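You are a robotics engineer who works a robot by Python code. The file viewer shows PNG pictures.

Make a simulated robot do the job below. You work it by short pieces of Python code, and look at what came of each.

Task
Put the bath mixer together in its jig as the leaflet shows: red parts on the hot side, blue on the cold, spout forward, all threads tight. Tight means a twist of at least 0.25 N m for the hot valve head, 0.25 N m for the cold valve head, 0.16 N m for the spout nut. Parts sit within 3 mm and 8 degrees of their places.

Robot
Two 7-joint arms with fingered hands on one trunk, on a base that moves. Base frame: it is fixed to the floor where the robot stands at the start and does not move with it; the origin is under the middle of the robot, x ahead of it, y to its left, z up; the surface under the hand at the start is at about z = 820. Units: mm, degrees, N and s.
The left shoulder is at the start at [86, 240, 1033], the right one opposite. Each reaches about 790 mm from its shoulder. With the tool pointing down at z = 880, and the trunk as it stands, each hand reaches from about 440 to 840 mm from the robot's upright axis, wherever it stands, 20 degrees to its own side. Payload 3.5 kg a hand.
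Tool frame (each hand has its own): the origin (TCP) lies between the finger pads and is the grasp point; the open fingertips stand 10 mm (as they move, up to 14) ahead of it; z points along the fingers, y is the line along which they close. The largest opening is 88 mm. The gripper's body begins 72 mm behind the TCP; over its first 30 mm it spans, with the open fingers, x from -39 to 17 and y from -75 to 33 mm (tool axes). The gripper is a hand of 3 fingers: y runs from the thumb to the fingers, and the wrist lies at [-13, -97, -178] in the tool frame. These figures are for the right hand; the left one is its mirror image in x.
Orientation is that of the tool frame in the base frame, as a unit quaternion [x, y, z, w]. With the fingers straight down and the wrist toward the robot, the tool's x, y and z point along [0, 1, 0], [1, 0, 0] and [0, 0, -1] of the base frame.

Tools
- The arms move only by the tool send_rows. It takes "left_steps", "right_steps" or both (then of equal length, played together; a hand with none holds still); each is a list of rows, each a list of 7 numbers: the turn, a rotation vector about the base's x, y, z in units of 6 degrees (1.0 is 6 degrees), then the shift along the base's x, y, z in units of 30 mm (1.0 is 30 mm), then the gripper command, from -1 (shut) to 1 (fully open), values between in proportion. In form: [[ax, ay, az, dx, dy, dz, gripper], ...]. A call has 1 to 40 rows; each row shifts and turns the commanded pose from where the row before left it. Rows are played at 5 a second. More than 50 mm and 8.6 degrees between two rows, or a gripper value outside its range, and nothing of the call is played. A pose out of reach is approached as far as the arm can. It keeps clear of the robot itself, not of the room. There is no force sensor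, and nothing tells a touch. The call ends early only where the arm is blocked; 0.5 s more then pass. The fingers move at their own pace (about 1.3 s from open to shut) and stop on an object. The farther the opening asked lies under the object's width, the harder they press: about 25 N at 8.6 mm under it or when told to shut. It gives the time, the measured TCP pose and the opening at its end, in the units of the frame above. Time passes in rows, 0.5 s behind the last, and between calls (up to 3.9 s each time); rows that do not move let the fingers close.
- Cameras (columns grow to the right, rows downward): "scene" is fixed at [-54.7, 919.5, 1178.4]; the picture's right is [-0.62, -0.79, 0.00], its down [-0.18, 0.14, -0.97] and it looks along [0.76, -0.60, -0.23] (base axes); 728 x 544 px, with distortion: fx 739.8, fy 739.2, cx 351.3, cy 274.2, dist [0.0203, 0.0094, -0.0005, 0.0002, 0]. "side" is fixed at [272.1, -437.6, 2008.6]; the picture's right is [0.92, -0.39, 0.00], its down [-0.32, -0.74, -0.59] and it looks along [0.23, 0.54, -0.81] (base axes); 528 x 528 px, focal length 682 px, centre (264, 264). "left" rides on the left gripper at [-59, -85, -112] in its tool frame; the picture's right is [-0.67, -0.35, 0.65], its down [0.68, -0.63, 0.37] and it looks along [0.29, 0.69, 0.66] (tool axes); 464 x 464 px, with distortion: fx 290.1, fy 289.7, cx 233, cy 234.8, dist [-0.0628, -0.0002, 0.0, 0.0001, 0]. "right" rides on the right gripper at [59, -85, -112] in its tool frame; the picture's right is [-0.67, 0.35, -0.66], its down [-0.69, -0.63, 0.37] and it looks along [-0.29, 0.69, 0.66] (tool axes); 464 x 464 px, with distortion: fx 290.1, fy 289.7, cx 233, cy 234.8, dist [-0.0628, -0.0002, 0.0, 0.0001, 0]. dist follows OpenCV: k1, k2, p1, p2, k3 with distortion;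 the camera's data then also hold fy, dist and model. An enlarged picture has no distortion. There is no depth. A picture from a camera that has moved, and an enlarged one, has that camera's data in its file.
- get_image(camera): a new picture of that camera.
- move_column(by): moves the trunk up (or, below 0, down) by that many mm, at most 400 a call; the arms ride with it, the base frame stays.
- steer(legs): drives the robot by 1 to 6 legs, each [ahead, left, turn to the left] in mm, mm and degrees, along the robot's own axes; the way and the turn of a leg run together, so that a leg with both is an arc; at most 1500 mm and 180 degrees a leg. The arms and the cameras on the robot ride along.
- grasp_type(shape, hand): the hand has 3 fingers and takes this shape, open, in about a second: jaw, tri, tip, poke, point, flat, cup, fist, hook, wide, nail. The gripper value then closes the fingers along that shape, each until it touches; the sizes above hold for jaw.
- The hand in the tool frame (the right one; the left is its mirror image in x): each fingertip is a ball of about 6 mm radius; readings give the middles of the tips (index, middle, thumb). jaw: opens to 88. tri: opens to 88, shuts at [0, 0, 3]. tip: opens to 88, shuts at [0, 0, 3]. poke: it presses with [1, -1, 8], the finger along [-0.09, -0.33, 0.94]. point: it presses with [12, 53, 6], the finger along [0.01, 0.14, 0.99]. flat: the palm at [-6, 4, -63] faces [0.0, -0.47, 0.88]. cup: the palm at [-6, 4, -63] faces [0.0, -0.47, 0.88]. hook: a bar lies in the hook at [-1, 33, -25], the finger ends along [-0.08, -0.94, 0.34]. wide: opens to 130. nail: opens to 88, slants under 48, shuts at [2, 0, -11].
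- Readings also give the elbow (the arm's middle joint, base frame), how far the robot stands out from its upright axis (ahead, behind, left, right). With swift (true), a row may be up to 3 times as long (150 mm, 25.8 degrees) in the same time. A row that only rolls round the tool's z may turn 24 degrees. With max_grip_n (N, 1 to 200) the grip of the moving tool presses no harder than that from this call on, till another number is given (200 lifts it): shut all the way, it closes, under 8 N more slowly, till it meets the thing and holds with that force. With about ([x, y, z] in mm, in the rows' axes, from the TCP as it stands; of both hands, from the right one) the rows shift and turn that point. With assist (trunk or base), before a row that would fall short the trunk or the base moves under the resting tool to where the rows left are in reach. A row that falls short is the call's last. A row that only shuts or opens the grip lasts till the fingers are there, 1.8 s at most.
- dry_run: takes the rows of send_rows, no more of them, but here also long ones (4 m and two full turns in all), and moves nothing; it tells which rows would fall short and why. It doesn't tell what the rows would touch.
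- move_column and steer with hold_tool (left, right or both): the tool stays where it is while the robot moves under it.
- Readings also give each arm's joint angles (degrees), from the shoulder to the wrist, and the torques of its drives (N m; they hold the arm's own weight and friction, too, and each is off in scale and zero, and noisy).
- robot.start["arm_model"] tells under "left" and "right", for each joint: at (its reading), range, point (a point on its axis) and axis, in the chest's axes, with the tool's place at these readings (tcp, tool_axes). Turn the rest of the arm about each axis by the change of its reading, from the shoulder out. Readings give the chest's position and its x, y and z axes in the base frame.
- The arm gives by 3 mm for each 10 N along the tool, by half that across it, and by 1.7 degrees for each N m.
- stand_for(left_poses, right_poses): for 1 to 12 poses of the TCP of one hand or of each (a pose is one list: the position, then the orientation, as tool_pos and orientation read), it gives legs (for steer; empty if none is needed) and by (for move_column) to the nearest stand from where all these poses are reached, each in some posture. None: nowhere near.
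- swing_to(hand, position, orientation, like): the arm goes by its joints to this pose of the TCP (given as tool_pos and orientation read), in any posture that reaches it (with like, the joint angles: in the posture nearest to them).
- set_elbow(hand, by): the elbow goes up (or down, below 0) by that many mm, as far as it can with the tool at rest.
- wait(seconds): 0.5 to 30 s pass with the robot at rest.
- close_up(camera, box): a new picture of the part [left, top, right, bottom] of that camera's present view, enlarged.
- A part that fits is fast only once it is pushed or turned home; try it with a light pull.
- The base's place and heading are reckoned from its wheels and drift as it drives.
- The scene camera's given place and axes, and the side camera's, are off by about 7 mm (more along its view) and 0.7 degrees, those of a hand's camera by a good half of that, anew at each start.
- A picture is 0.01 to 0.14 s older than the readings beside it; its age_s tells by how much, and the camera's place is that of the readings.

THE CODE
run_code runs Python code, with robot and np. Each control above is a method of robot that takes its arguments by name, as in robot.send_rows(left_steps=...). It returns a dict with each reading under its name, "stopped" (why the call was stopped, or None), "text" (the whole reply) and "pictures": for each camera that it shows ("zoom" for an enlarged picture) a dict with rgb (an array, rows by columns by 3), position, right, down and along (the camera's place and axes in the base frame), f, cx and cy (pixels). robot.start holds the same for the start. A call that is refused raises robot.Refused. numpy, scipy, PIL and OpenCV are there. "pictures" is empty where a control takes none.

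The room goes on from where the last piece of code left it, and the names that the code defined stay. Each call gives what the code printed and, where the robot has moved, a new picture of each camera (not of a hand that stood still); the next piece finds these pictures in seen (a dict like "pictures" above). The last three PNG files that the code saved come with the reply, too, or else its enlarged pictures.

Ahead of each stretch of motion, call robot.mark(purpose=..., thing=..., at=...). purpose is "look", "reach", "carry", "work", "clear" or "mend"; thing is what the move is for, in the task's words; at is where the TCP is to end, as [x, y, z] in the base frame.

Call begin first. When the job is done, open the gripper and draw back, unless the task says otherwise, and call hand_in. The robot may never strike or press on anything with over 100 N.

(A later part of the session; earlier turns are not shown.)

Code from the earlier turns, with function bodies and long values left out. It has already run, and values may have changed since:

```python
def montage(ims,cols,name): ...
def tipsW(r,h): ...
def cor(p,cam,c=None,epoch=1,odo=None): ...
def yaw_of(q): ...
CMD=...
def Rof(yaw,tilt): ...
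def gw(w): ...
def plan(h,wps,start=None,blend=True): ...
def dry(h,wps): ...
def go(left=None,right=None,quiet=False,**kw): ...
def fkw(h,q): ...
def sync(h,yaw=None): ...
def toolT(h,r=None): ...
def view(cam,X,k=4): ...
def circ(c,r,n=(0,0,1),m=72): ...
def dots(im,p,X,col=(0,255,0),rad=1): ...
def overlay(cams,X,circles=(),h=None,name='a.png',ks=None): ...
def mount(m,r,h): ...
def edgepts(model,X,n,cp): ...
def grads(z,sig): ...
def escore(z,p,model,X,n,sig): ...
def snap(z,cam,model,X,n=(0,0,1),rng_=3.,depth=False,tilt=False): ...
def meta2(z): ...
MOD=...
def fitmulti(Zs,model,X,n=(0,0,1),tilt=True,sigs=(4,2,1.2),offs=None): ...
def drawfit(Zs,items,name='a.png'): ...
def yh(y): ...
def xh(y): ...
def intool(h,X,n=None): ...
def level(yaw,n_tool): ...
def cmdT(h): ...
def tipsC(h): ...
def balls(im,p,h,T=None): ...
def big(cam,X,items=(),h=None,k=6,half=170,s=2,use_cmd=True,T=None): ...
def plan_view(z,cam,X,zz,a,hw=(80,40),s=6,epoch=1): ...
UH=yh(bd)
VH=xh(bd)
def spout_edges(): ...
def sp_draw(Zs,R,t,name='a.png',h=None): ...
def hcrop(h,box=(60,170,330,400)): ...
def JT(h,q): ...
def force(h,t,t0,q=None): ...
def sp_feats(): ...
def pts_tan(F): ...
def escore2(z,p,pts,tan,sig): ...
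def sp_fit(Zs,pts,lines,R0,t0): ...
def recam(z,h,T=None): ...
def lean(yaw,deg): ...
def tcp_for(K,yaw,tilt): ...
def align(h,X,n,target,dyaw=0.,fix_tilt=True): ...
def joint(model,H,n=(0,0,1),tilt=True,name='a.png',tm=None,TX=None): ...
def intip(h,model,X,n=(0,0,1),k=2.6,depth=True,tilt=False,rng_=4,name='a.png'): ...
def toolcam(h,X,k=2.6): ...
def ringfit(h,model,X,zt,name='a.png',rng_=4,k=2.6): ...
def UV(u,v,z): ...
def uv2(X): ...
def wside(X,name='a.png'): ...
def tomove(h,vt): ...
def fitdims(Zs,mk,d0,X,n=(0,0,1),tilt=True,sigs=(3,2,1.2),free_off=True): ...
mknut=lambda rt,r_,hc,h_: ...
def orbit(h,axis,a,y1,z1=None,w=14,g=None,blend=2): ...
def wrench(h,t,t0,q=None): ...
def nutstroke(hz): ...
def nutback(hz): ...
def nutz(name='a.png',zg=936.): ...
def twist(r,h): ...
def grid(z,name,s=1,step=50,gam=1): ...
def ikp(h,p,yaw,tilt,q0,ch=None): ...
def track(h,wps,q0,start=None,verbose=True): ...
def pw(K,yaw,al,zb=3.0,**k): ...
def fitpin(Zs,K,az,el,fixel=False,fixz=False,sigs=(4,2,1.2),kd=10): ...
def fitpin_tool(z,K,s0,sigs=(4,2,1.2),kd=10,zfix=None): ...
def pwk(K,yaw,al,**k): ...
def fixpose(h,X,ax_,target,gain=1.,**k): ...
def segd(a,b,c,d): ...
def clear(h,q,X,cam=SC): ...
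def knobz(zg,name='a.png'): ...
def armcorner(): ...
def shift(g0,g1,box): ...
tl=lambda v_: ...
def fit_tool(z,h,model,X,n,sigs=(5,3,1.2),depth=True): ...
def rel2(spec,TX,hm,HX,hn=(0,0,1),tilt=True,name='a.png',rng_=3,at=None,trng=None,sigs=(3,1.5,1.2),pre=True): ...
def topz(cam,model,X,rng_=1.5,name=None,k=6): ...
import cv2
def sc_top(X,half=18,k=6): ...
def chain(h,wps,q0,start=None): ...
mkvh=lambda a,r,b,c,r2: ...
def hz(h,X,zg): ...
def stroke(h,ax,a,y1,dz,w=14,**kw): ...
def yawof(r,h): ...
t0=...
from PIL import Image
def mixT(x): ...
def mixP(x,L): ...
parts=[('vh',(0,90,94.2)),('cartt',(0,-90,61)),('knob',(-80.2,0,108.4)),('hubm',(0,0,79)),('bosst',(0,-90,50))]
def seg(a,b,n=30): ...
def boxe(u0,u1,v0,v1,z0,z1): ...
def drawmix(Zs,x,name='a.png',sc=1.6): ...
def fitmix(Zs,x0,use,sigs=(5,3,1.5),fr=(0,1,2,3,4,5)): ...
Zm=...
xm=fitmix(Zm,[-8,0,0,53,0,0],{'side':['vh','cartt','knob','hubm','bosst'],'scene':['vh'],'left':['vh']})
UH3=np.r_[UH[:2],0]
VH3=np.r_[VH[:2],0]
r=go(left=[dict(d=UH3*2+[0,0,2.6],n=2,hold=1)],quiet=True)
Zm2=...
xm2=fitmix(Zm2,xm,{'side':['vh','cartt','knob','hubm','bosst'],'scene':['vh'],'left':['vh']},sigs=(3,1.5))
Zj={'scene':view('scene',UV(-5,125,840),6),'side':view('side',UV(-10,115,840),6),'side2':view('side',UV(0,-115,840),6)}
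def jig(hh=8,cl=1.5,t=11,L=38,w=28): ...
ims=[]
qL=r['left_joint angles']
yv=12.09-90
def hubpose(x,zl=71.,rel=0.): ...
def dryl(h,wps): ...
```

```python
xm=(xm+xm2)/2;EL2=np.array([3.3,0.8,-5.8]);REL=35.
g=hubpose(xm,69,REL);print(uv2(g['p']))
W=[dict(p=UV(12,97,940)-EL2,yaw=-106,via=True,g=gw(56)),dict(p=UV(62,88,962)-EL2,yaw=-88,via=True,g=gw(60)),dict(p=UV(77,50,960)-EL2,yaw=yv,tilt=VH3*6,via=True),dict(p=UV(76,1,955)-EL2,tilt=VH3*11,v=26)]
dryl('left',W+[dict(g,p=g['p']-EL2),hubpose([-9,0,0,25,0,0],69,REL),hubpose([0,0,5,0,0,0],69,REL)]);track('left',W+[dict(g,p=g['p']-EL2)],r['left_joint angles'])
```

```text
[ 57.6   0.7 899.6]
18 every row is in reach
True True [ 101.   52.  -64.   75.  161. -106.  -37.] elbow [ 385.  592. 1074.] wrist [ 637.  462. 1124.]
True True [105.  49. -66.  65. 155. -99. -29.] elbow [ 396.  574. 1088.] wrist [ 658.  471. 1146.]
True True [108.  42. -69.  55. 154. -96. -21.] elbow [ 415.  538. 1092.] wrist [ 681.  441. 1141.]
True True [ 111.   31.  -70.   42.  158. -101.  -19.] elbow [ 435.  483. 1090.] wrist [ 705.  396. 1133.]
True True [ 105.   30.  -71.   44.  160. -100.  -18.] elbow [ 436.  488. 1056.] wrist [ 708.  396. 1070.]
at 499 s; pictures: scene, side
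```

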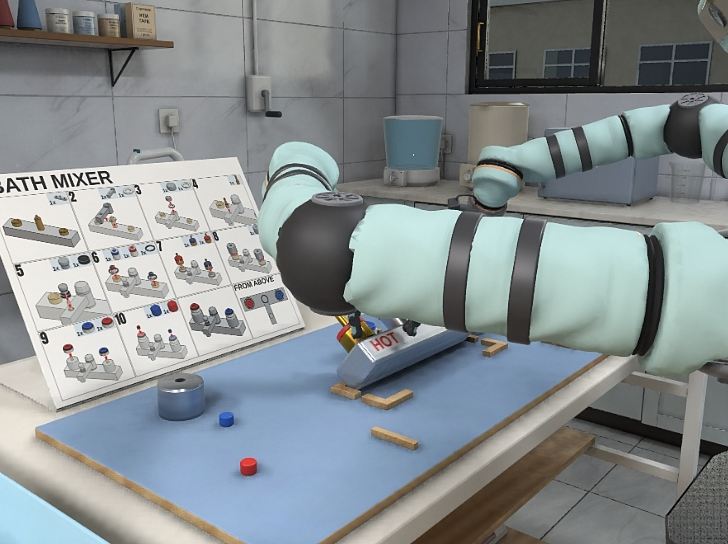

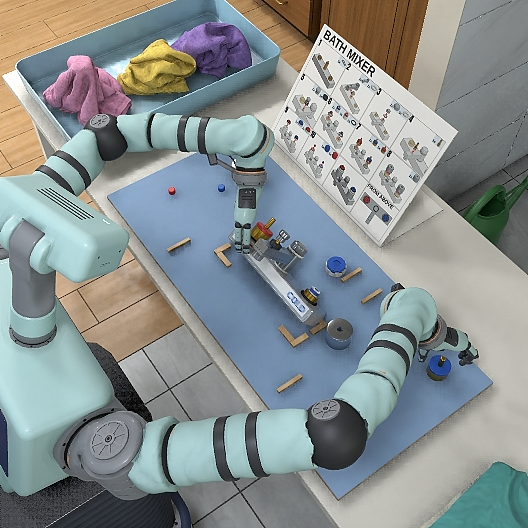

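```python
robot.mark(purpose='mend',thing='bath mixer',at=[float(x) for x in g['p']])
r=go(left=W)
def mixfit(x0,use,sigs=(3,1.5),at=None,fr=(0,1,2,3,4,5),name='a.png'):
    at=mixP(x0,(0,0,50)) if at is None else at;Z={}
    for c in use:
        Z[c]=view(c,at,{'side':4,'scene':3.2}.get(c,1.5))
        if c in('left','right'):Z[c]=recam(Z[c],c)
    x=fitmix(Z,x0,use,sigs=sigs,fr=fr);ims=[]
    for c,z in Z.items():
        pc=cor(meta2(z),c);im=z['rgb'].copy();o,R=mixT(x)
        for m,L in parts: dots(im,pc,edgepts(MOD[m],mixP(x,L),R[:,2],pc['position'])[0][::2],rad=.6)
        dots(im,pc,mixP(x,boxe(-28,28,-128,128,0,35.7)),(255,0,255),.6);ims.append(im)
    Hh=max(i.shape[0] for i in ims);Image.fromarray(np.hstack([np.pad(i,((0,Hh-i.shape[0]),(0,0),(0,0))) for i in ims])).save(name);return x
x=mixfit(xm,{'side':['vh','cartt','knob','hubm','bosst'],'scene':['vh'],'left':['hubm']});print(x.round(2),uv2(np.array(r['left_tool_pos'])),[uv2(t) for t in tipsW(r,'left')])
print(intip('left',MOD['hubm'],mixP(xm,(0,0,79)),n=mixT(xm)[1][:,2],name='b.png'))
```

```text
t 501.2 stopped None
left [683.8, 293.4, 953.1] yaw -77.9 tilt [-10.89  -2.19] w 61.4 tri tips [[-8.2, 36.2, 4.0], [7.3, 36.3, 3.3], [-0.1, -36.4, 3.5]]
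   q [106.5, 27.7, -56.3, 40.9, 147.7, -106.9, -14.1] tq [18.28, 3.26, 2.81, 1.51, 0.4, 0.23, -0.02] elb [436.4, 478.0, 1073.0]
    left cmd [680.34 291.89 960.8 ] -77.9 err [ 3.46  1.51 -7.7 ]
[-8.46  1.27  1.83 52.98 -0.28  0.13] [ 76.3   1.7 953.1] [array([ 67.5, -34.5, 950.7]), array([ 82.8, -34.6, 948.4]), array([ 75.5,  38.1, 949.8])]
(array([-1.44, -0.18, 49.5 ]), array([ 0.67,  0.  , -0.74]), array([0.29, 0.44, 0.85]))
at 501 s; pictures: scene, left, side, a.png, b.png
```

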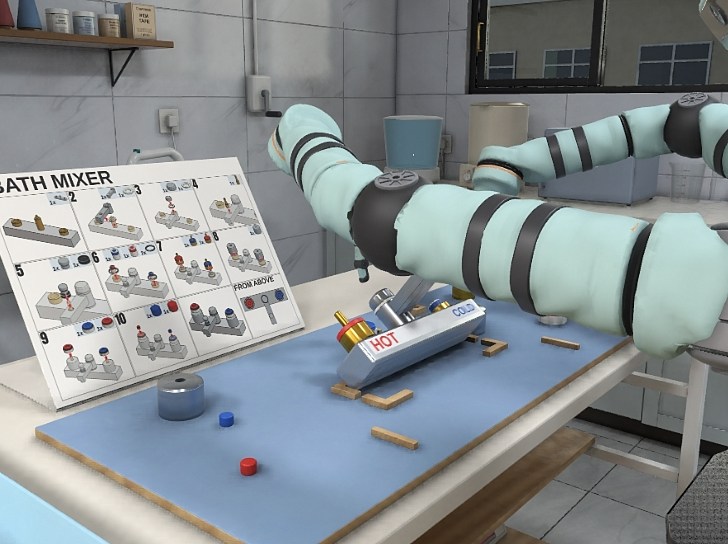

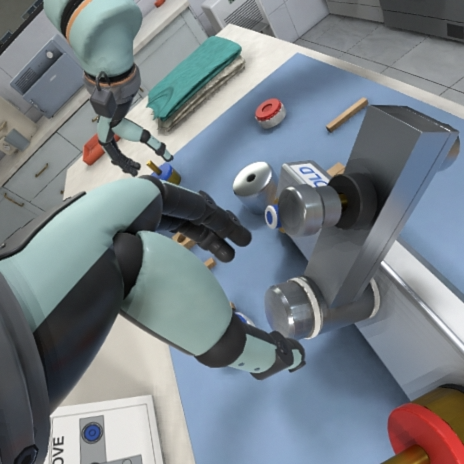

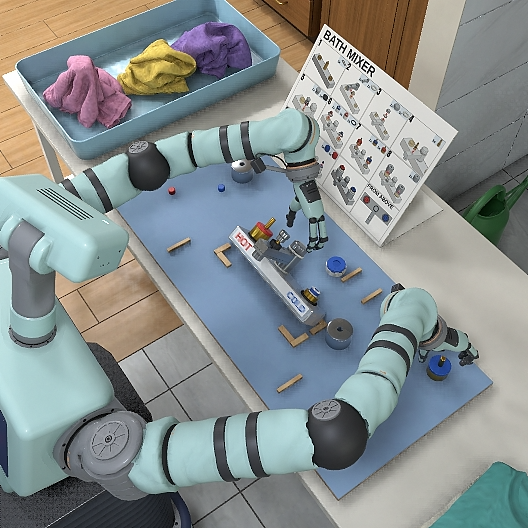

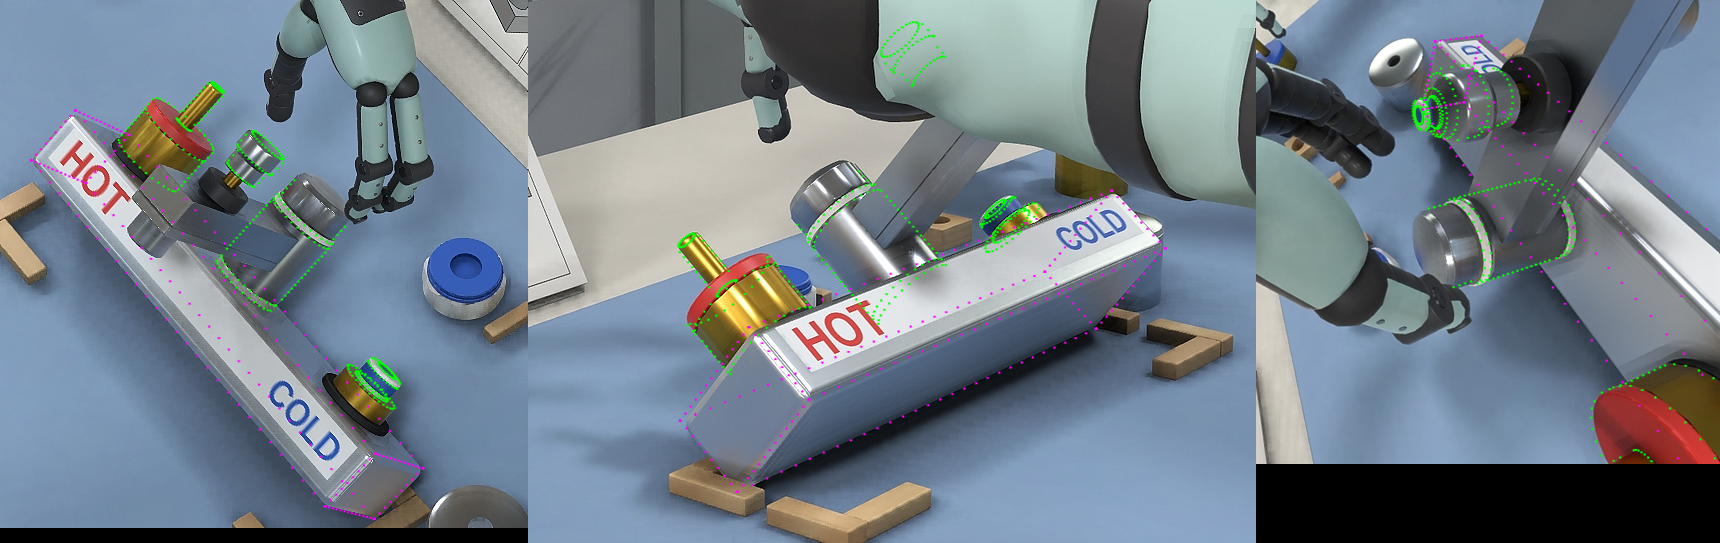

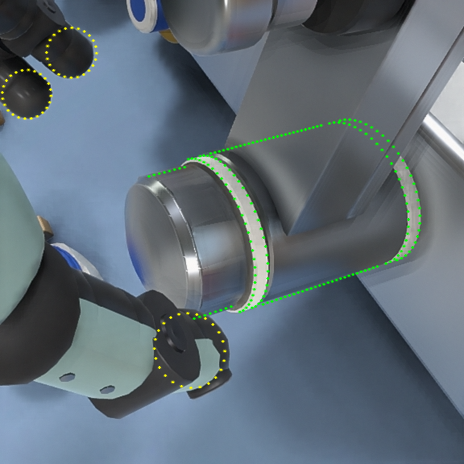

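```python
xm=np.array([-8.6,1.0,2.0,53.05,-0.3,0.]);EL2=np.array([3.4,1.2,-7.2])
def hp(x,extra=(0,0,0)):
    tl=VH3*(x[3]-REL);zt_=Rof(yv,tl).apply([0,0,1]);return dict(p=mixP(x,(0,0,66))-3*zt_-VH3*-0.5-EL2+np.array(extra),yaw=yv,tilt=tl)
r=go(left=[dict(hp(xm),n=4,g=gw(52))],quiet=True);tfree53=np.array(r['left_joint torques']);q53=r['left_joint angles']
print(uv2(np.array(r['left_tool_pos'])),[uv2(t) for t in tipsW(r,'left')],uv2(mixP(xm,(0,0,66))))
print(intip('left',MOD['hubm'],mixP(xm,(0,0,79)),n=mixT(xm)[1][:,2],name='b.png'))
```

```text
left cmd [660.86 287.66 907.7 ] -77.9 err [ 4.44  2.84 -6.7 ]
[ 57.6   2.7 901. ] [array([ 50.7, -29. , 900.2]), array([ 63.1, -29.4, 895. ]), array([ 57.2,  34.7, 899.2])] [ 55.3   0.8 897.7]
(array([ 6.37,  0.61, -6.75]), array([ 0.57,  0.  , -0.82]), array([0.41, 0.56, 0.72]))
at 503 s; pictures: scene, left, side, b.png
```

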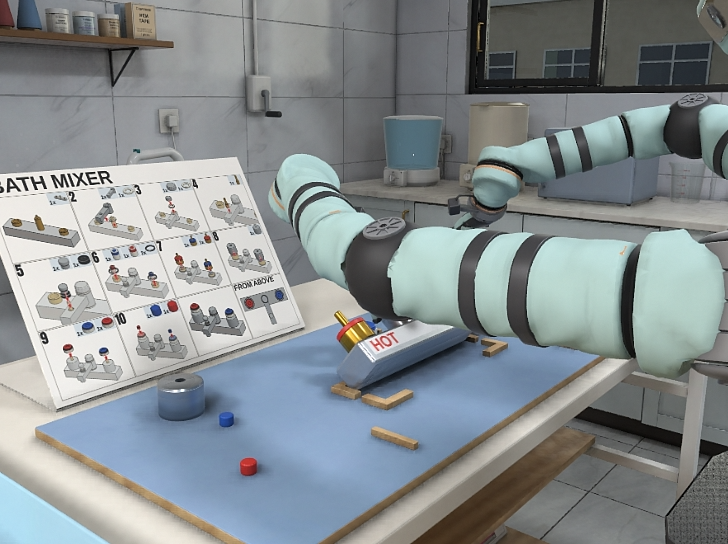

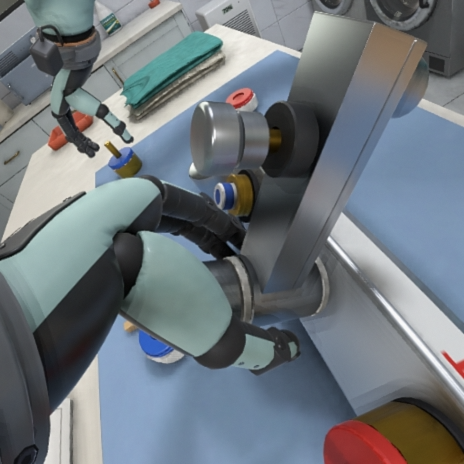

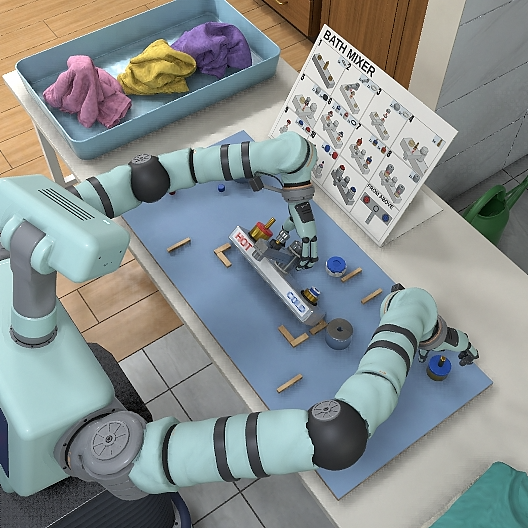

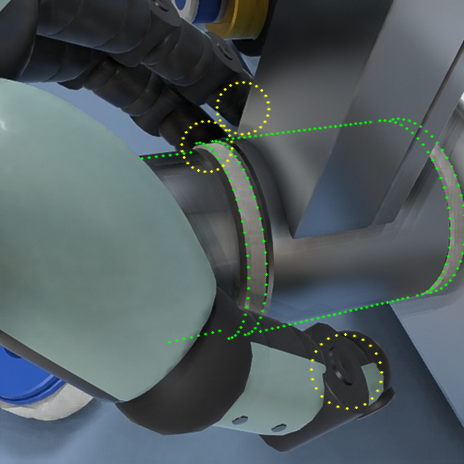

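```python
r=go(left=[dict(g=-1,gnow=True,n=1,hold=3)],quiet=True,max_grip_n=25)
print(r['left_width'],r['left_fingertips'],force('left',r['left_joint torques'],tfree53).round(1))
x=mixfit(xm,{'side':['vh','cartt','knob','bosst'],'scene':['vh']});print(x.round(2))
print(intip('left',MOD['hubm'],mixP(xm,(0,0,79)),n=mixT(xm)[1][:,2],name='b.png'))
```

```text
left cmd [660.86 287.66 907.7 ] -77.9 err [ 3.84  1.14 -6.1 ]
27.9 [[-8.3, 20.9, 2.6], [8.4, 20.6, 2.7], [-0.3, -22.0, 2.5]] [ 1.3  1.1 -1.7]
[-8.56  0.75  2.02 52.84 -0.29 -0.06]
(array([ 7.33,  0.23, -6.09]), array([ 0.57,  0.  , -0.82]), array([0.42, 0.55, 0.72]))
at 505 s; pictures: scene, left, side, a.png, b.png
```

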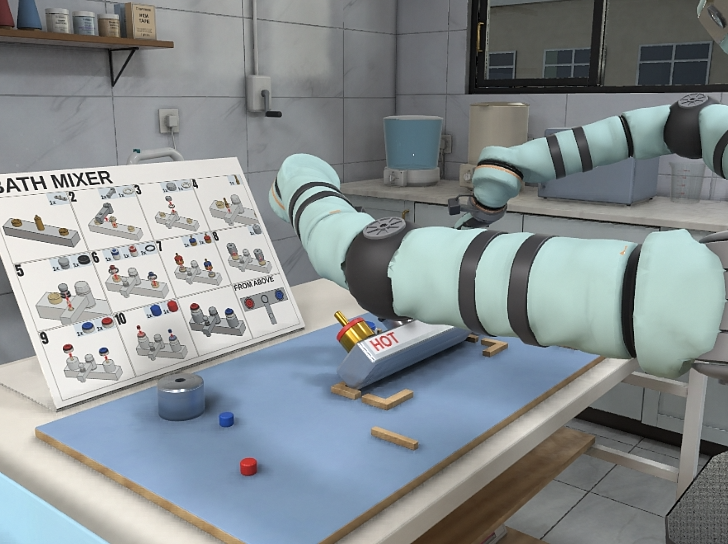

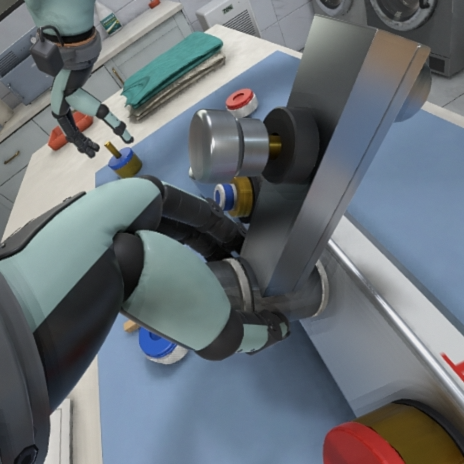

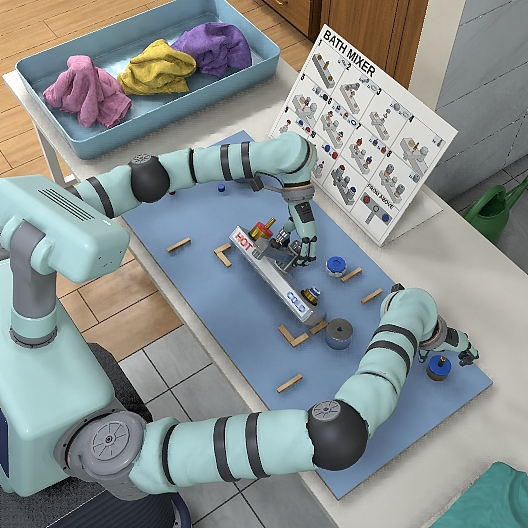

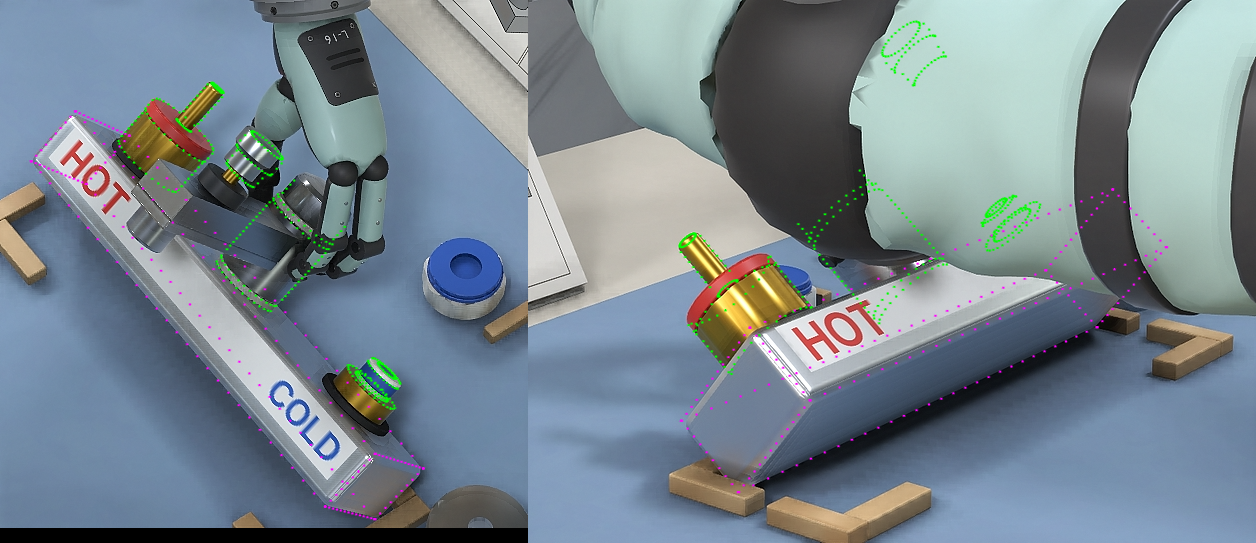

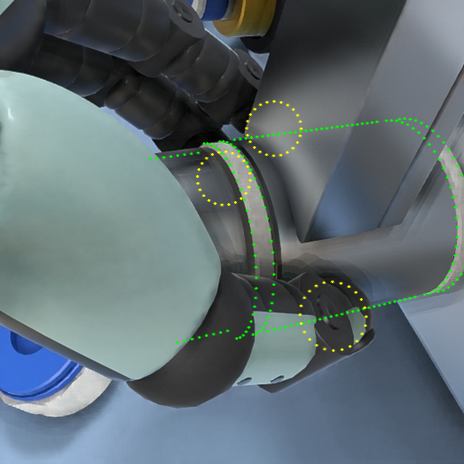

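```python
def arc(x0,x1,n,**k): return [dict(hp(np.array(x0)+(np.array(x1)-np.array(x0))*i/n),n=1,**k) for i in range(1,n+1)]
x1=np.array([-7.5,1.0,3.0,25,-0.3,0])
r=go(left=arc(xm,x1,7),quiet=True)
print(r['left_width'],r['left_fingertips'],r['left_joint torques'])
x=mixfit(x1-[0,0,2,0,0,0],{'side':['vh','cartt','knob','bosst'],'scene':['vh']},sigs=(4,3,1.5));print(x.round(2))
print(intip('left',MOD['hubm'],mixP(x,(0,0,79)),n=mixT(x)[1][:,2],name='b.png'))
```

```text
left cmd [627.82 280.76 918.4 ] -77.9 err [ 0.48 -0.06 -7.5 ]
25.7 [[-8.3, 20.9, 2.6], [8.4, 20.6, 2.7], [-0.7, -20.9, 1.7]] [15.82, 5.06, 4.76, -2.76, -1.93, -0.21, -0.24]
[-5.6   1.    1.01 20.07 -0.07  0.17]
(array([ 7.44,  2.47, -4.65]), array([ 0.5 ,  0.  , -0.87]), array([0.41, 0.55, 0.72]))
at 507 s; pictures: scene, left, side, a.png, b.png
```

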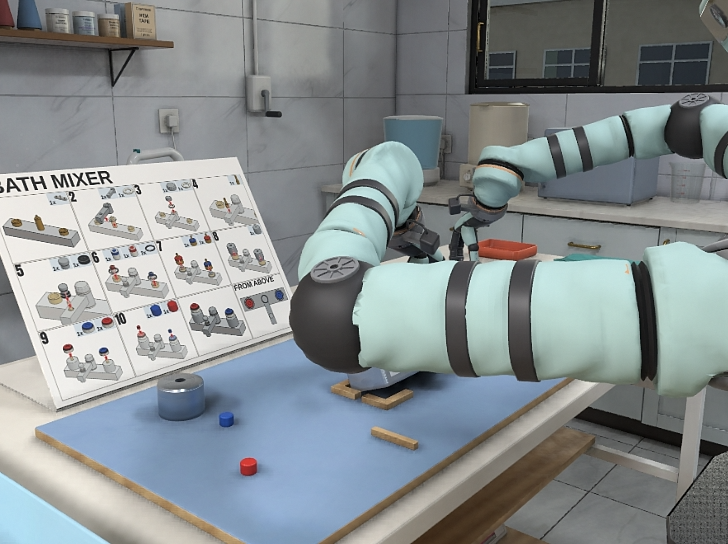

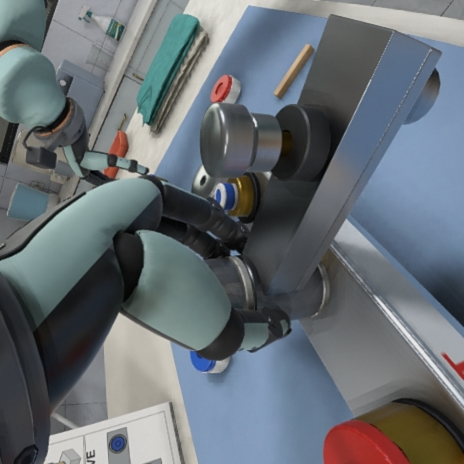

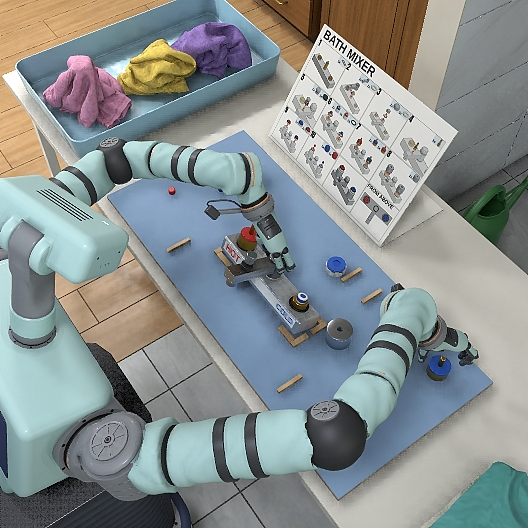

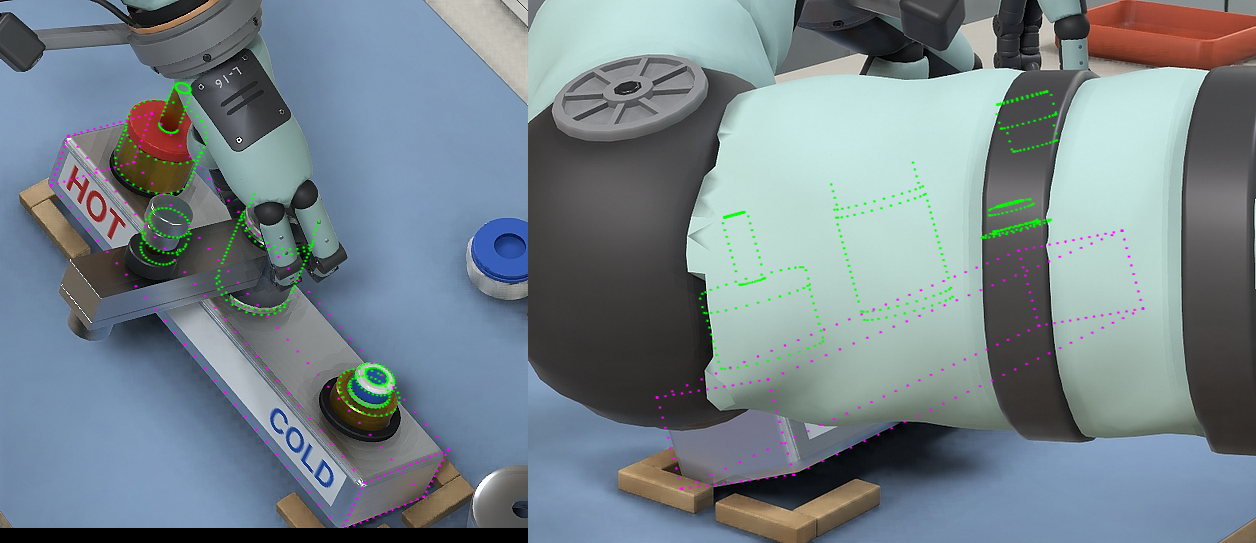

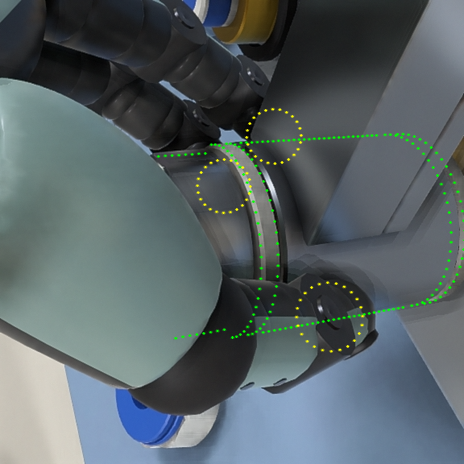

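```python
x=mixfit([-7,1,1,22.5,-.2,0],{'side':['vh','cartt','knob','bosst'],'left':['hubm','knob','vh']},sigs=(3,1.5));print(x.round(2),uv2(np.array(r['left_tool_pos'])),uv2(hp(x)['p']+EL2))
z=view('scene',UV(0,128,845),6);pc=cor(meta2(z),'scene');im=z['rgb'].copy();dots(im,pc,mixP(x,boxe(-28,28,-128,128,0,35.7)),(255,0,255),.6)
z2=view('side',UV(0,-115,845),6);pc=cor(meta2(z2),'side');im2=z2['rgb'].copy();dots(im2,pc,mixP(x,boxe(-28,28,-128,128,0,35.7)),(255,0,255),.6)
Image.fromarray(np.hstack([im[:528],im2])).resize((1884,792),Image.BICUBIC).save('b.png')
```

```text
[-6.1   1.34  0.78 20.49  0.07  0.34] [ 19.4   0.9 910.9] [ 18.    1.4 908.9]
at 507 s; pictures: a.png, b.png
```

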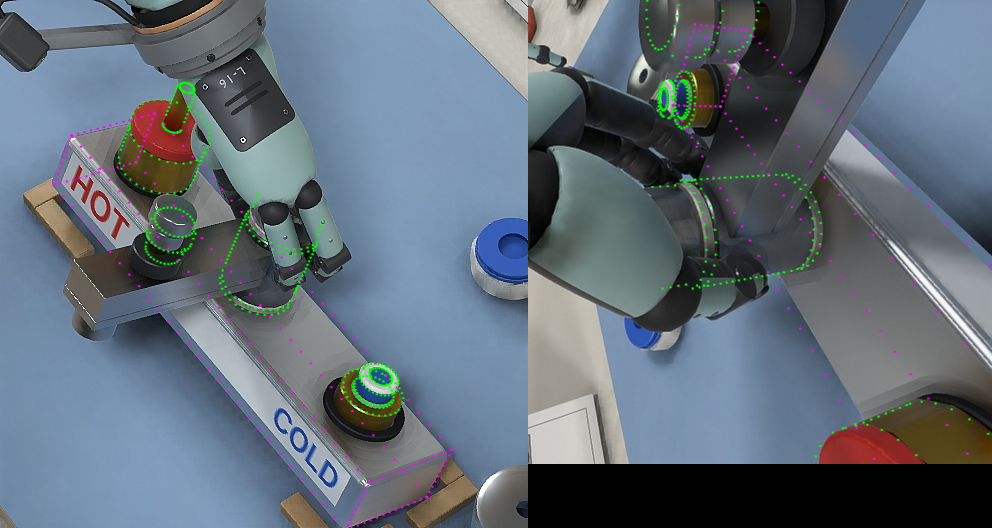

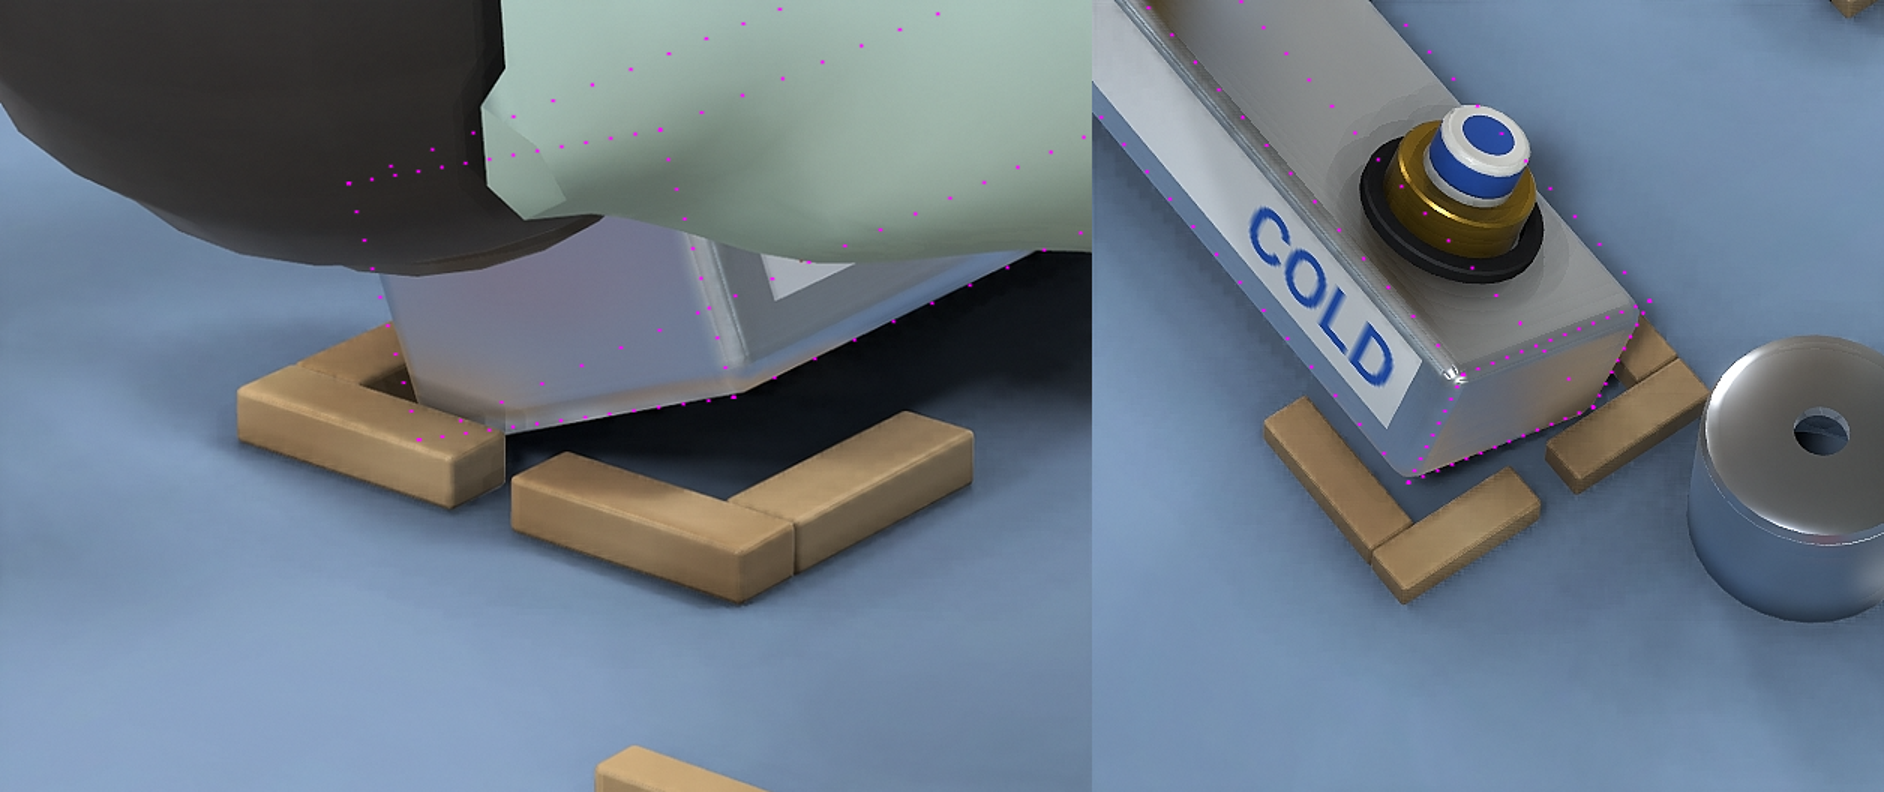

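```python
x2=np.array([-3.0,0.5,9.0,16,-0.2,0])
r=go(left=arc(x1,x2,4),quiet=True)
print(r['left_width'],r['left_fingertips'],r['left_joint torques'])
def jigview(x,name='b.png'):
    z=view('scene',UV(0,128,845),6);pc=cor(meta2(z),'scene');im=z['rgb'].copy();dots(im,pc,mixP(x,boxe(-28,28,-128,128,0,35.7)),(255,0,255),.6)
    z2=view('side',UV(0,-115,845),6);pc=cor(meta2(z2),'side');im2=z2['rgb'].copy();dots(im2,pc,mixP(x,boxe(-28,28,-128,128,0,35.7)),(255,0,255),.6)
    Image.fromarray(np.hstack([im[:528],im2])).resize((1884,792),Image.BICUBIC).save(name)
x=mixfit([-1,1,2.5,13,-.2,0],{'side':['vh','cartt','knob','bosst'],'left':['hubm','knob','vh']},sigs=(4,3,1.5));print(x.round(2),uv2(np.array(r['left_tool_pos'])),uv2(hp(x)['p']+EL2));jigview(x)
```

```text
left cmd [620.88 278.81 923.8 ] -77.9 err [  1.02   1.79 -11.6 ]
25.2 [[-7.2, 21.2, 3.9], [6.1, 21.9, 3.6], [-3.3, -21.8, 2.7]] [21.21, 5.03, 7.93, -2.51, -2.54, 0.32, -0.27]
[-1.04  1.16 -0.78 12.21  0.29  0.01] [ 13.1   2.1 912.2] [ 12.4   1.6 906. ]
at 510 s; pictures: scene, left, side, a.png, b.png
```

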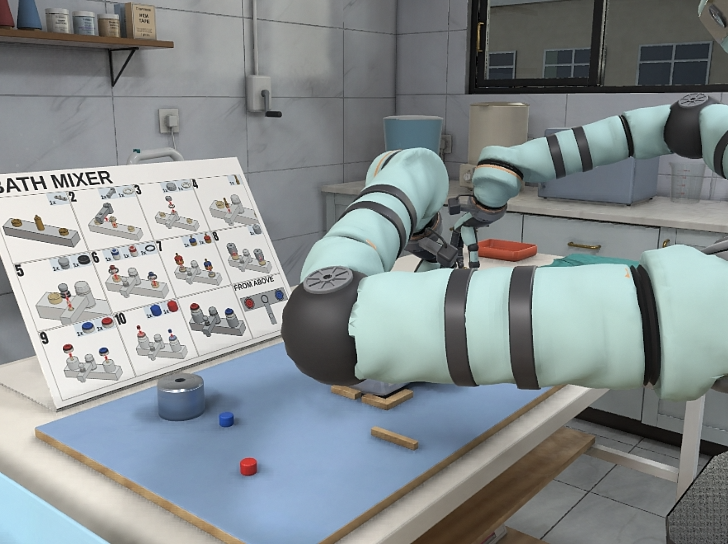

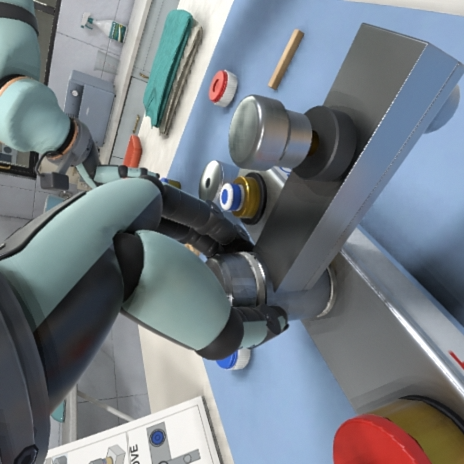

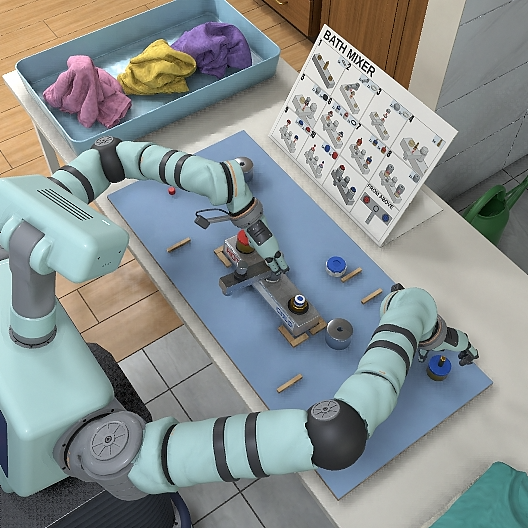

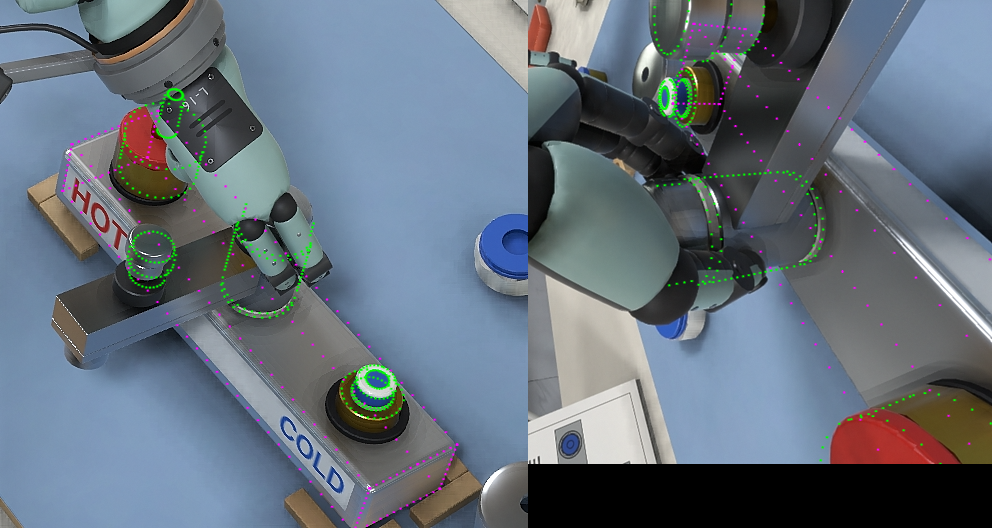

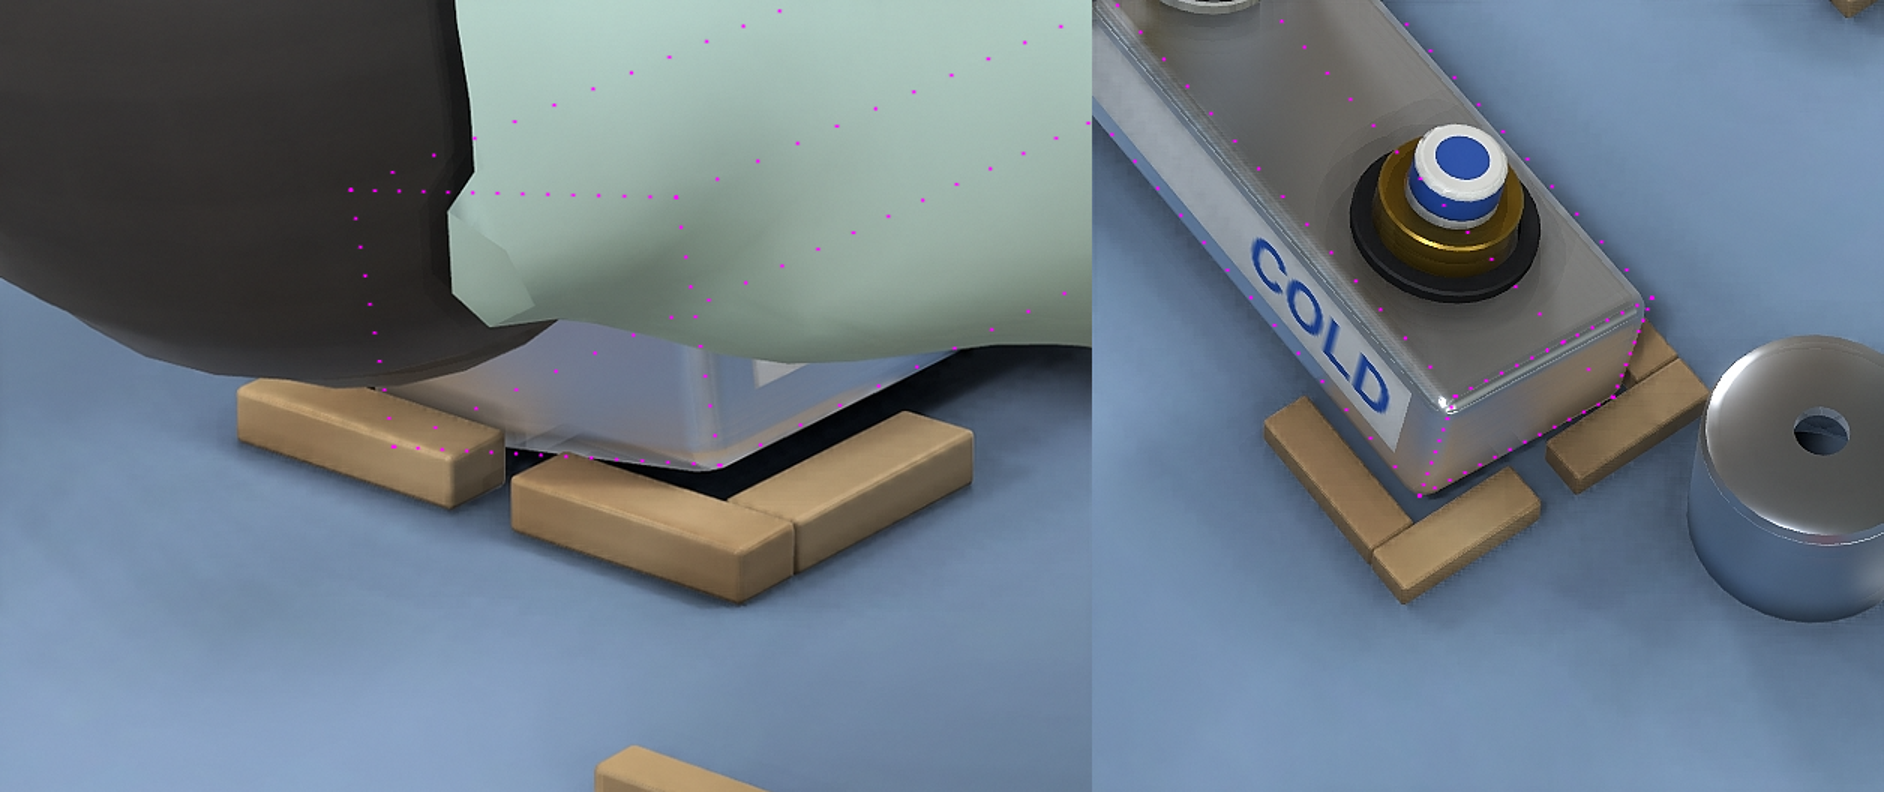

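```python
x3=np.array([-2.3,0.3,8.0,8.5,-0.2,0]);x4=np.array([-2.3,0.3,4.5,3.0,-0.2,0])
r=go(left=arc(x2,x3,3)+arc(x3,x4,3),quiet=True)
print(r['left_width'],r['left_fingertips'],r['left_joint torques']);tl=np.array(r['left_joint torques'])
x=mixfit([-.5,1,0,0,0,0],{'side':['vh','cartt','knob','bosst'],'left':['hubm','knob','vh']},sigs=(4,3,1.5));print(x.round(2),uv2(np.array(r['left_tool_pos'])),uv2(hp(x)['p']+EL2));jigview(x)
```

```text
left cmd [605.56 275.38 915.22] -77.9 err [ 1.04  0.32 -7.62]
21.4 [[-7.2, 18.1, 3.2], [8.6, 19.2, 4.1], [2.4, -19.4, 2.2]] [12.64, 3.81, 3.94, -0.93, -0.77, -0.29, -0.18]
[-1.63  1.9   0.1   0.19  1.78  0.18] [ -2.9   0.5 907.6] [ -3.1   1.3 902.3]
at 512 s; pictures: scene, left, side, a.png, b.png
```

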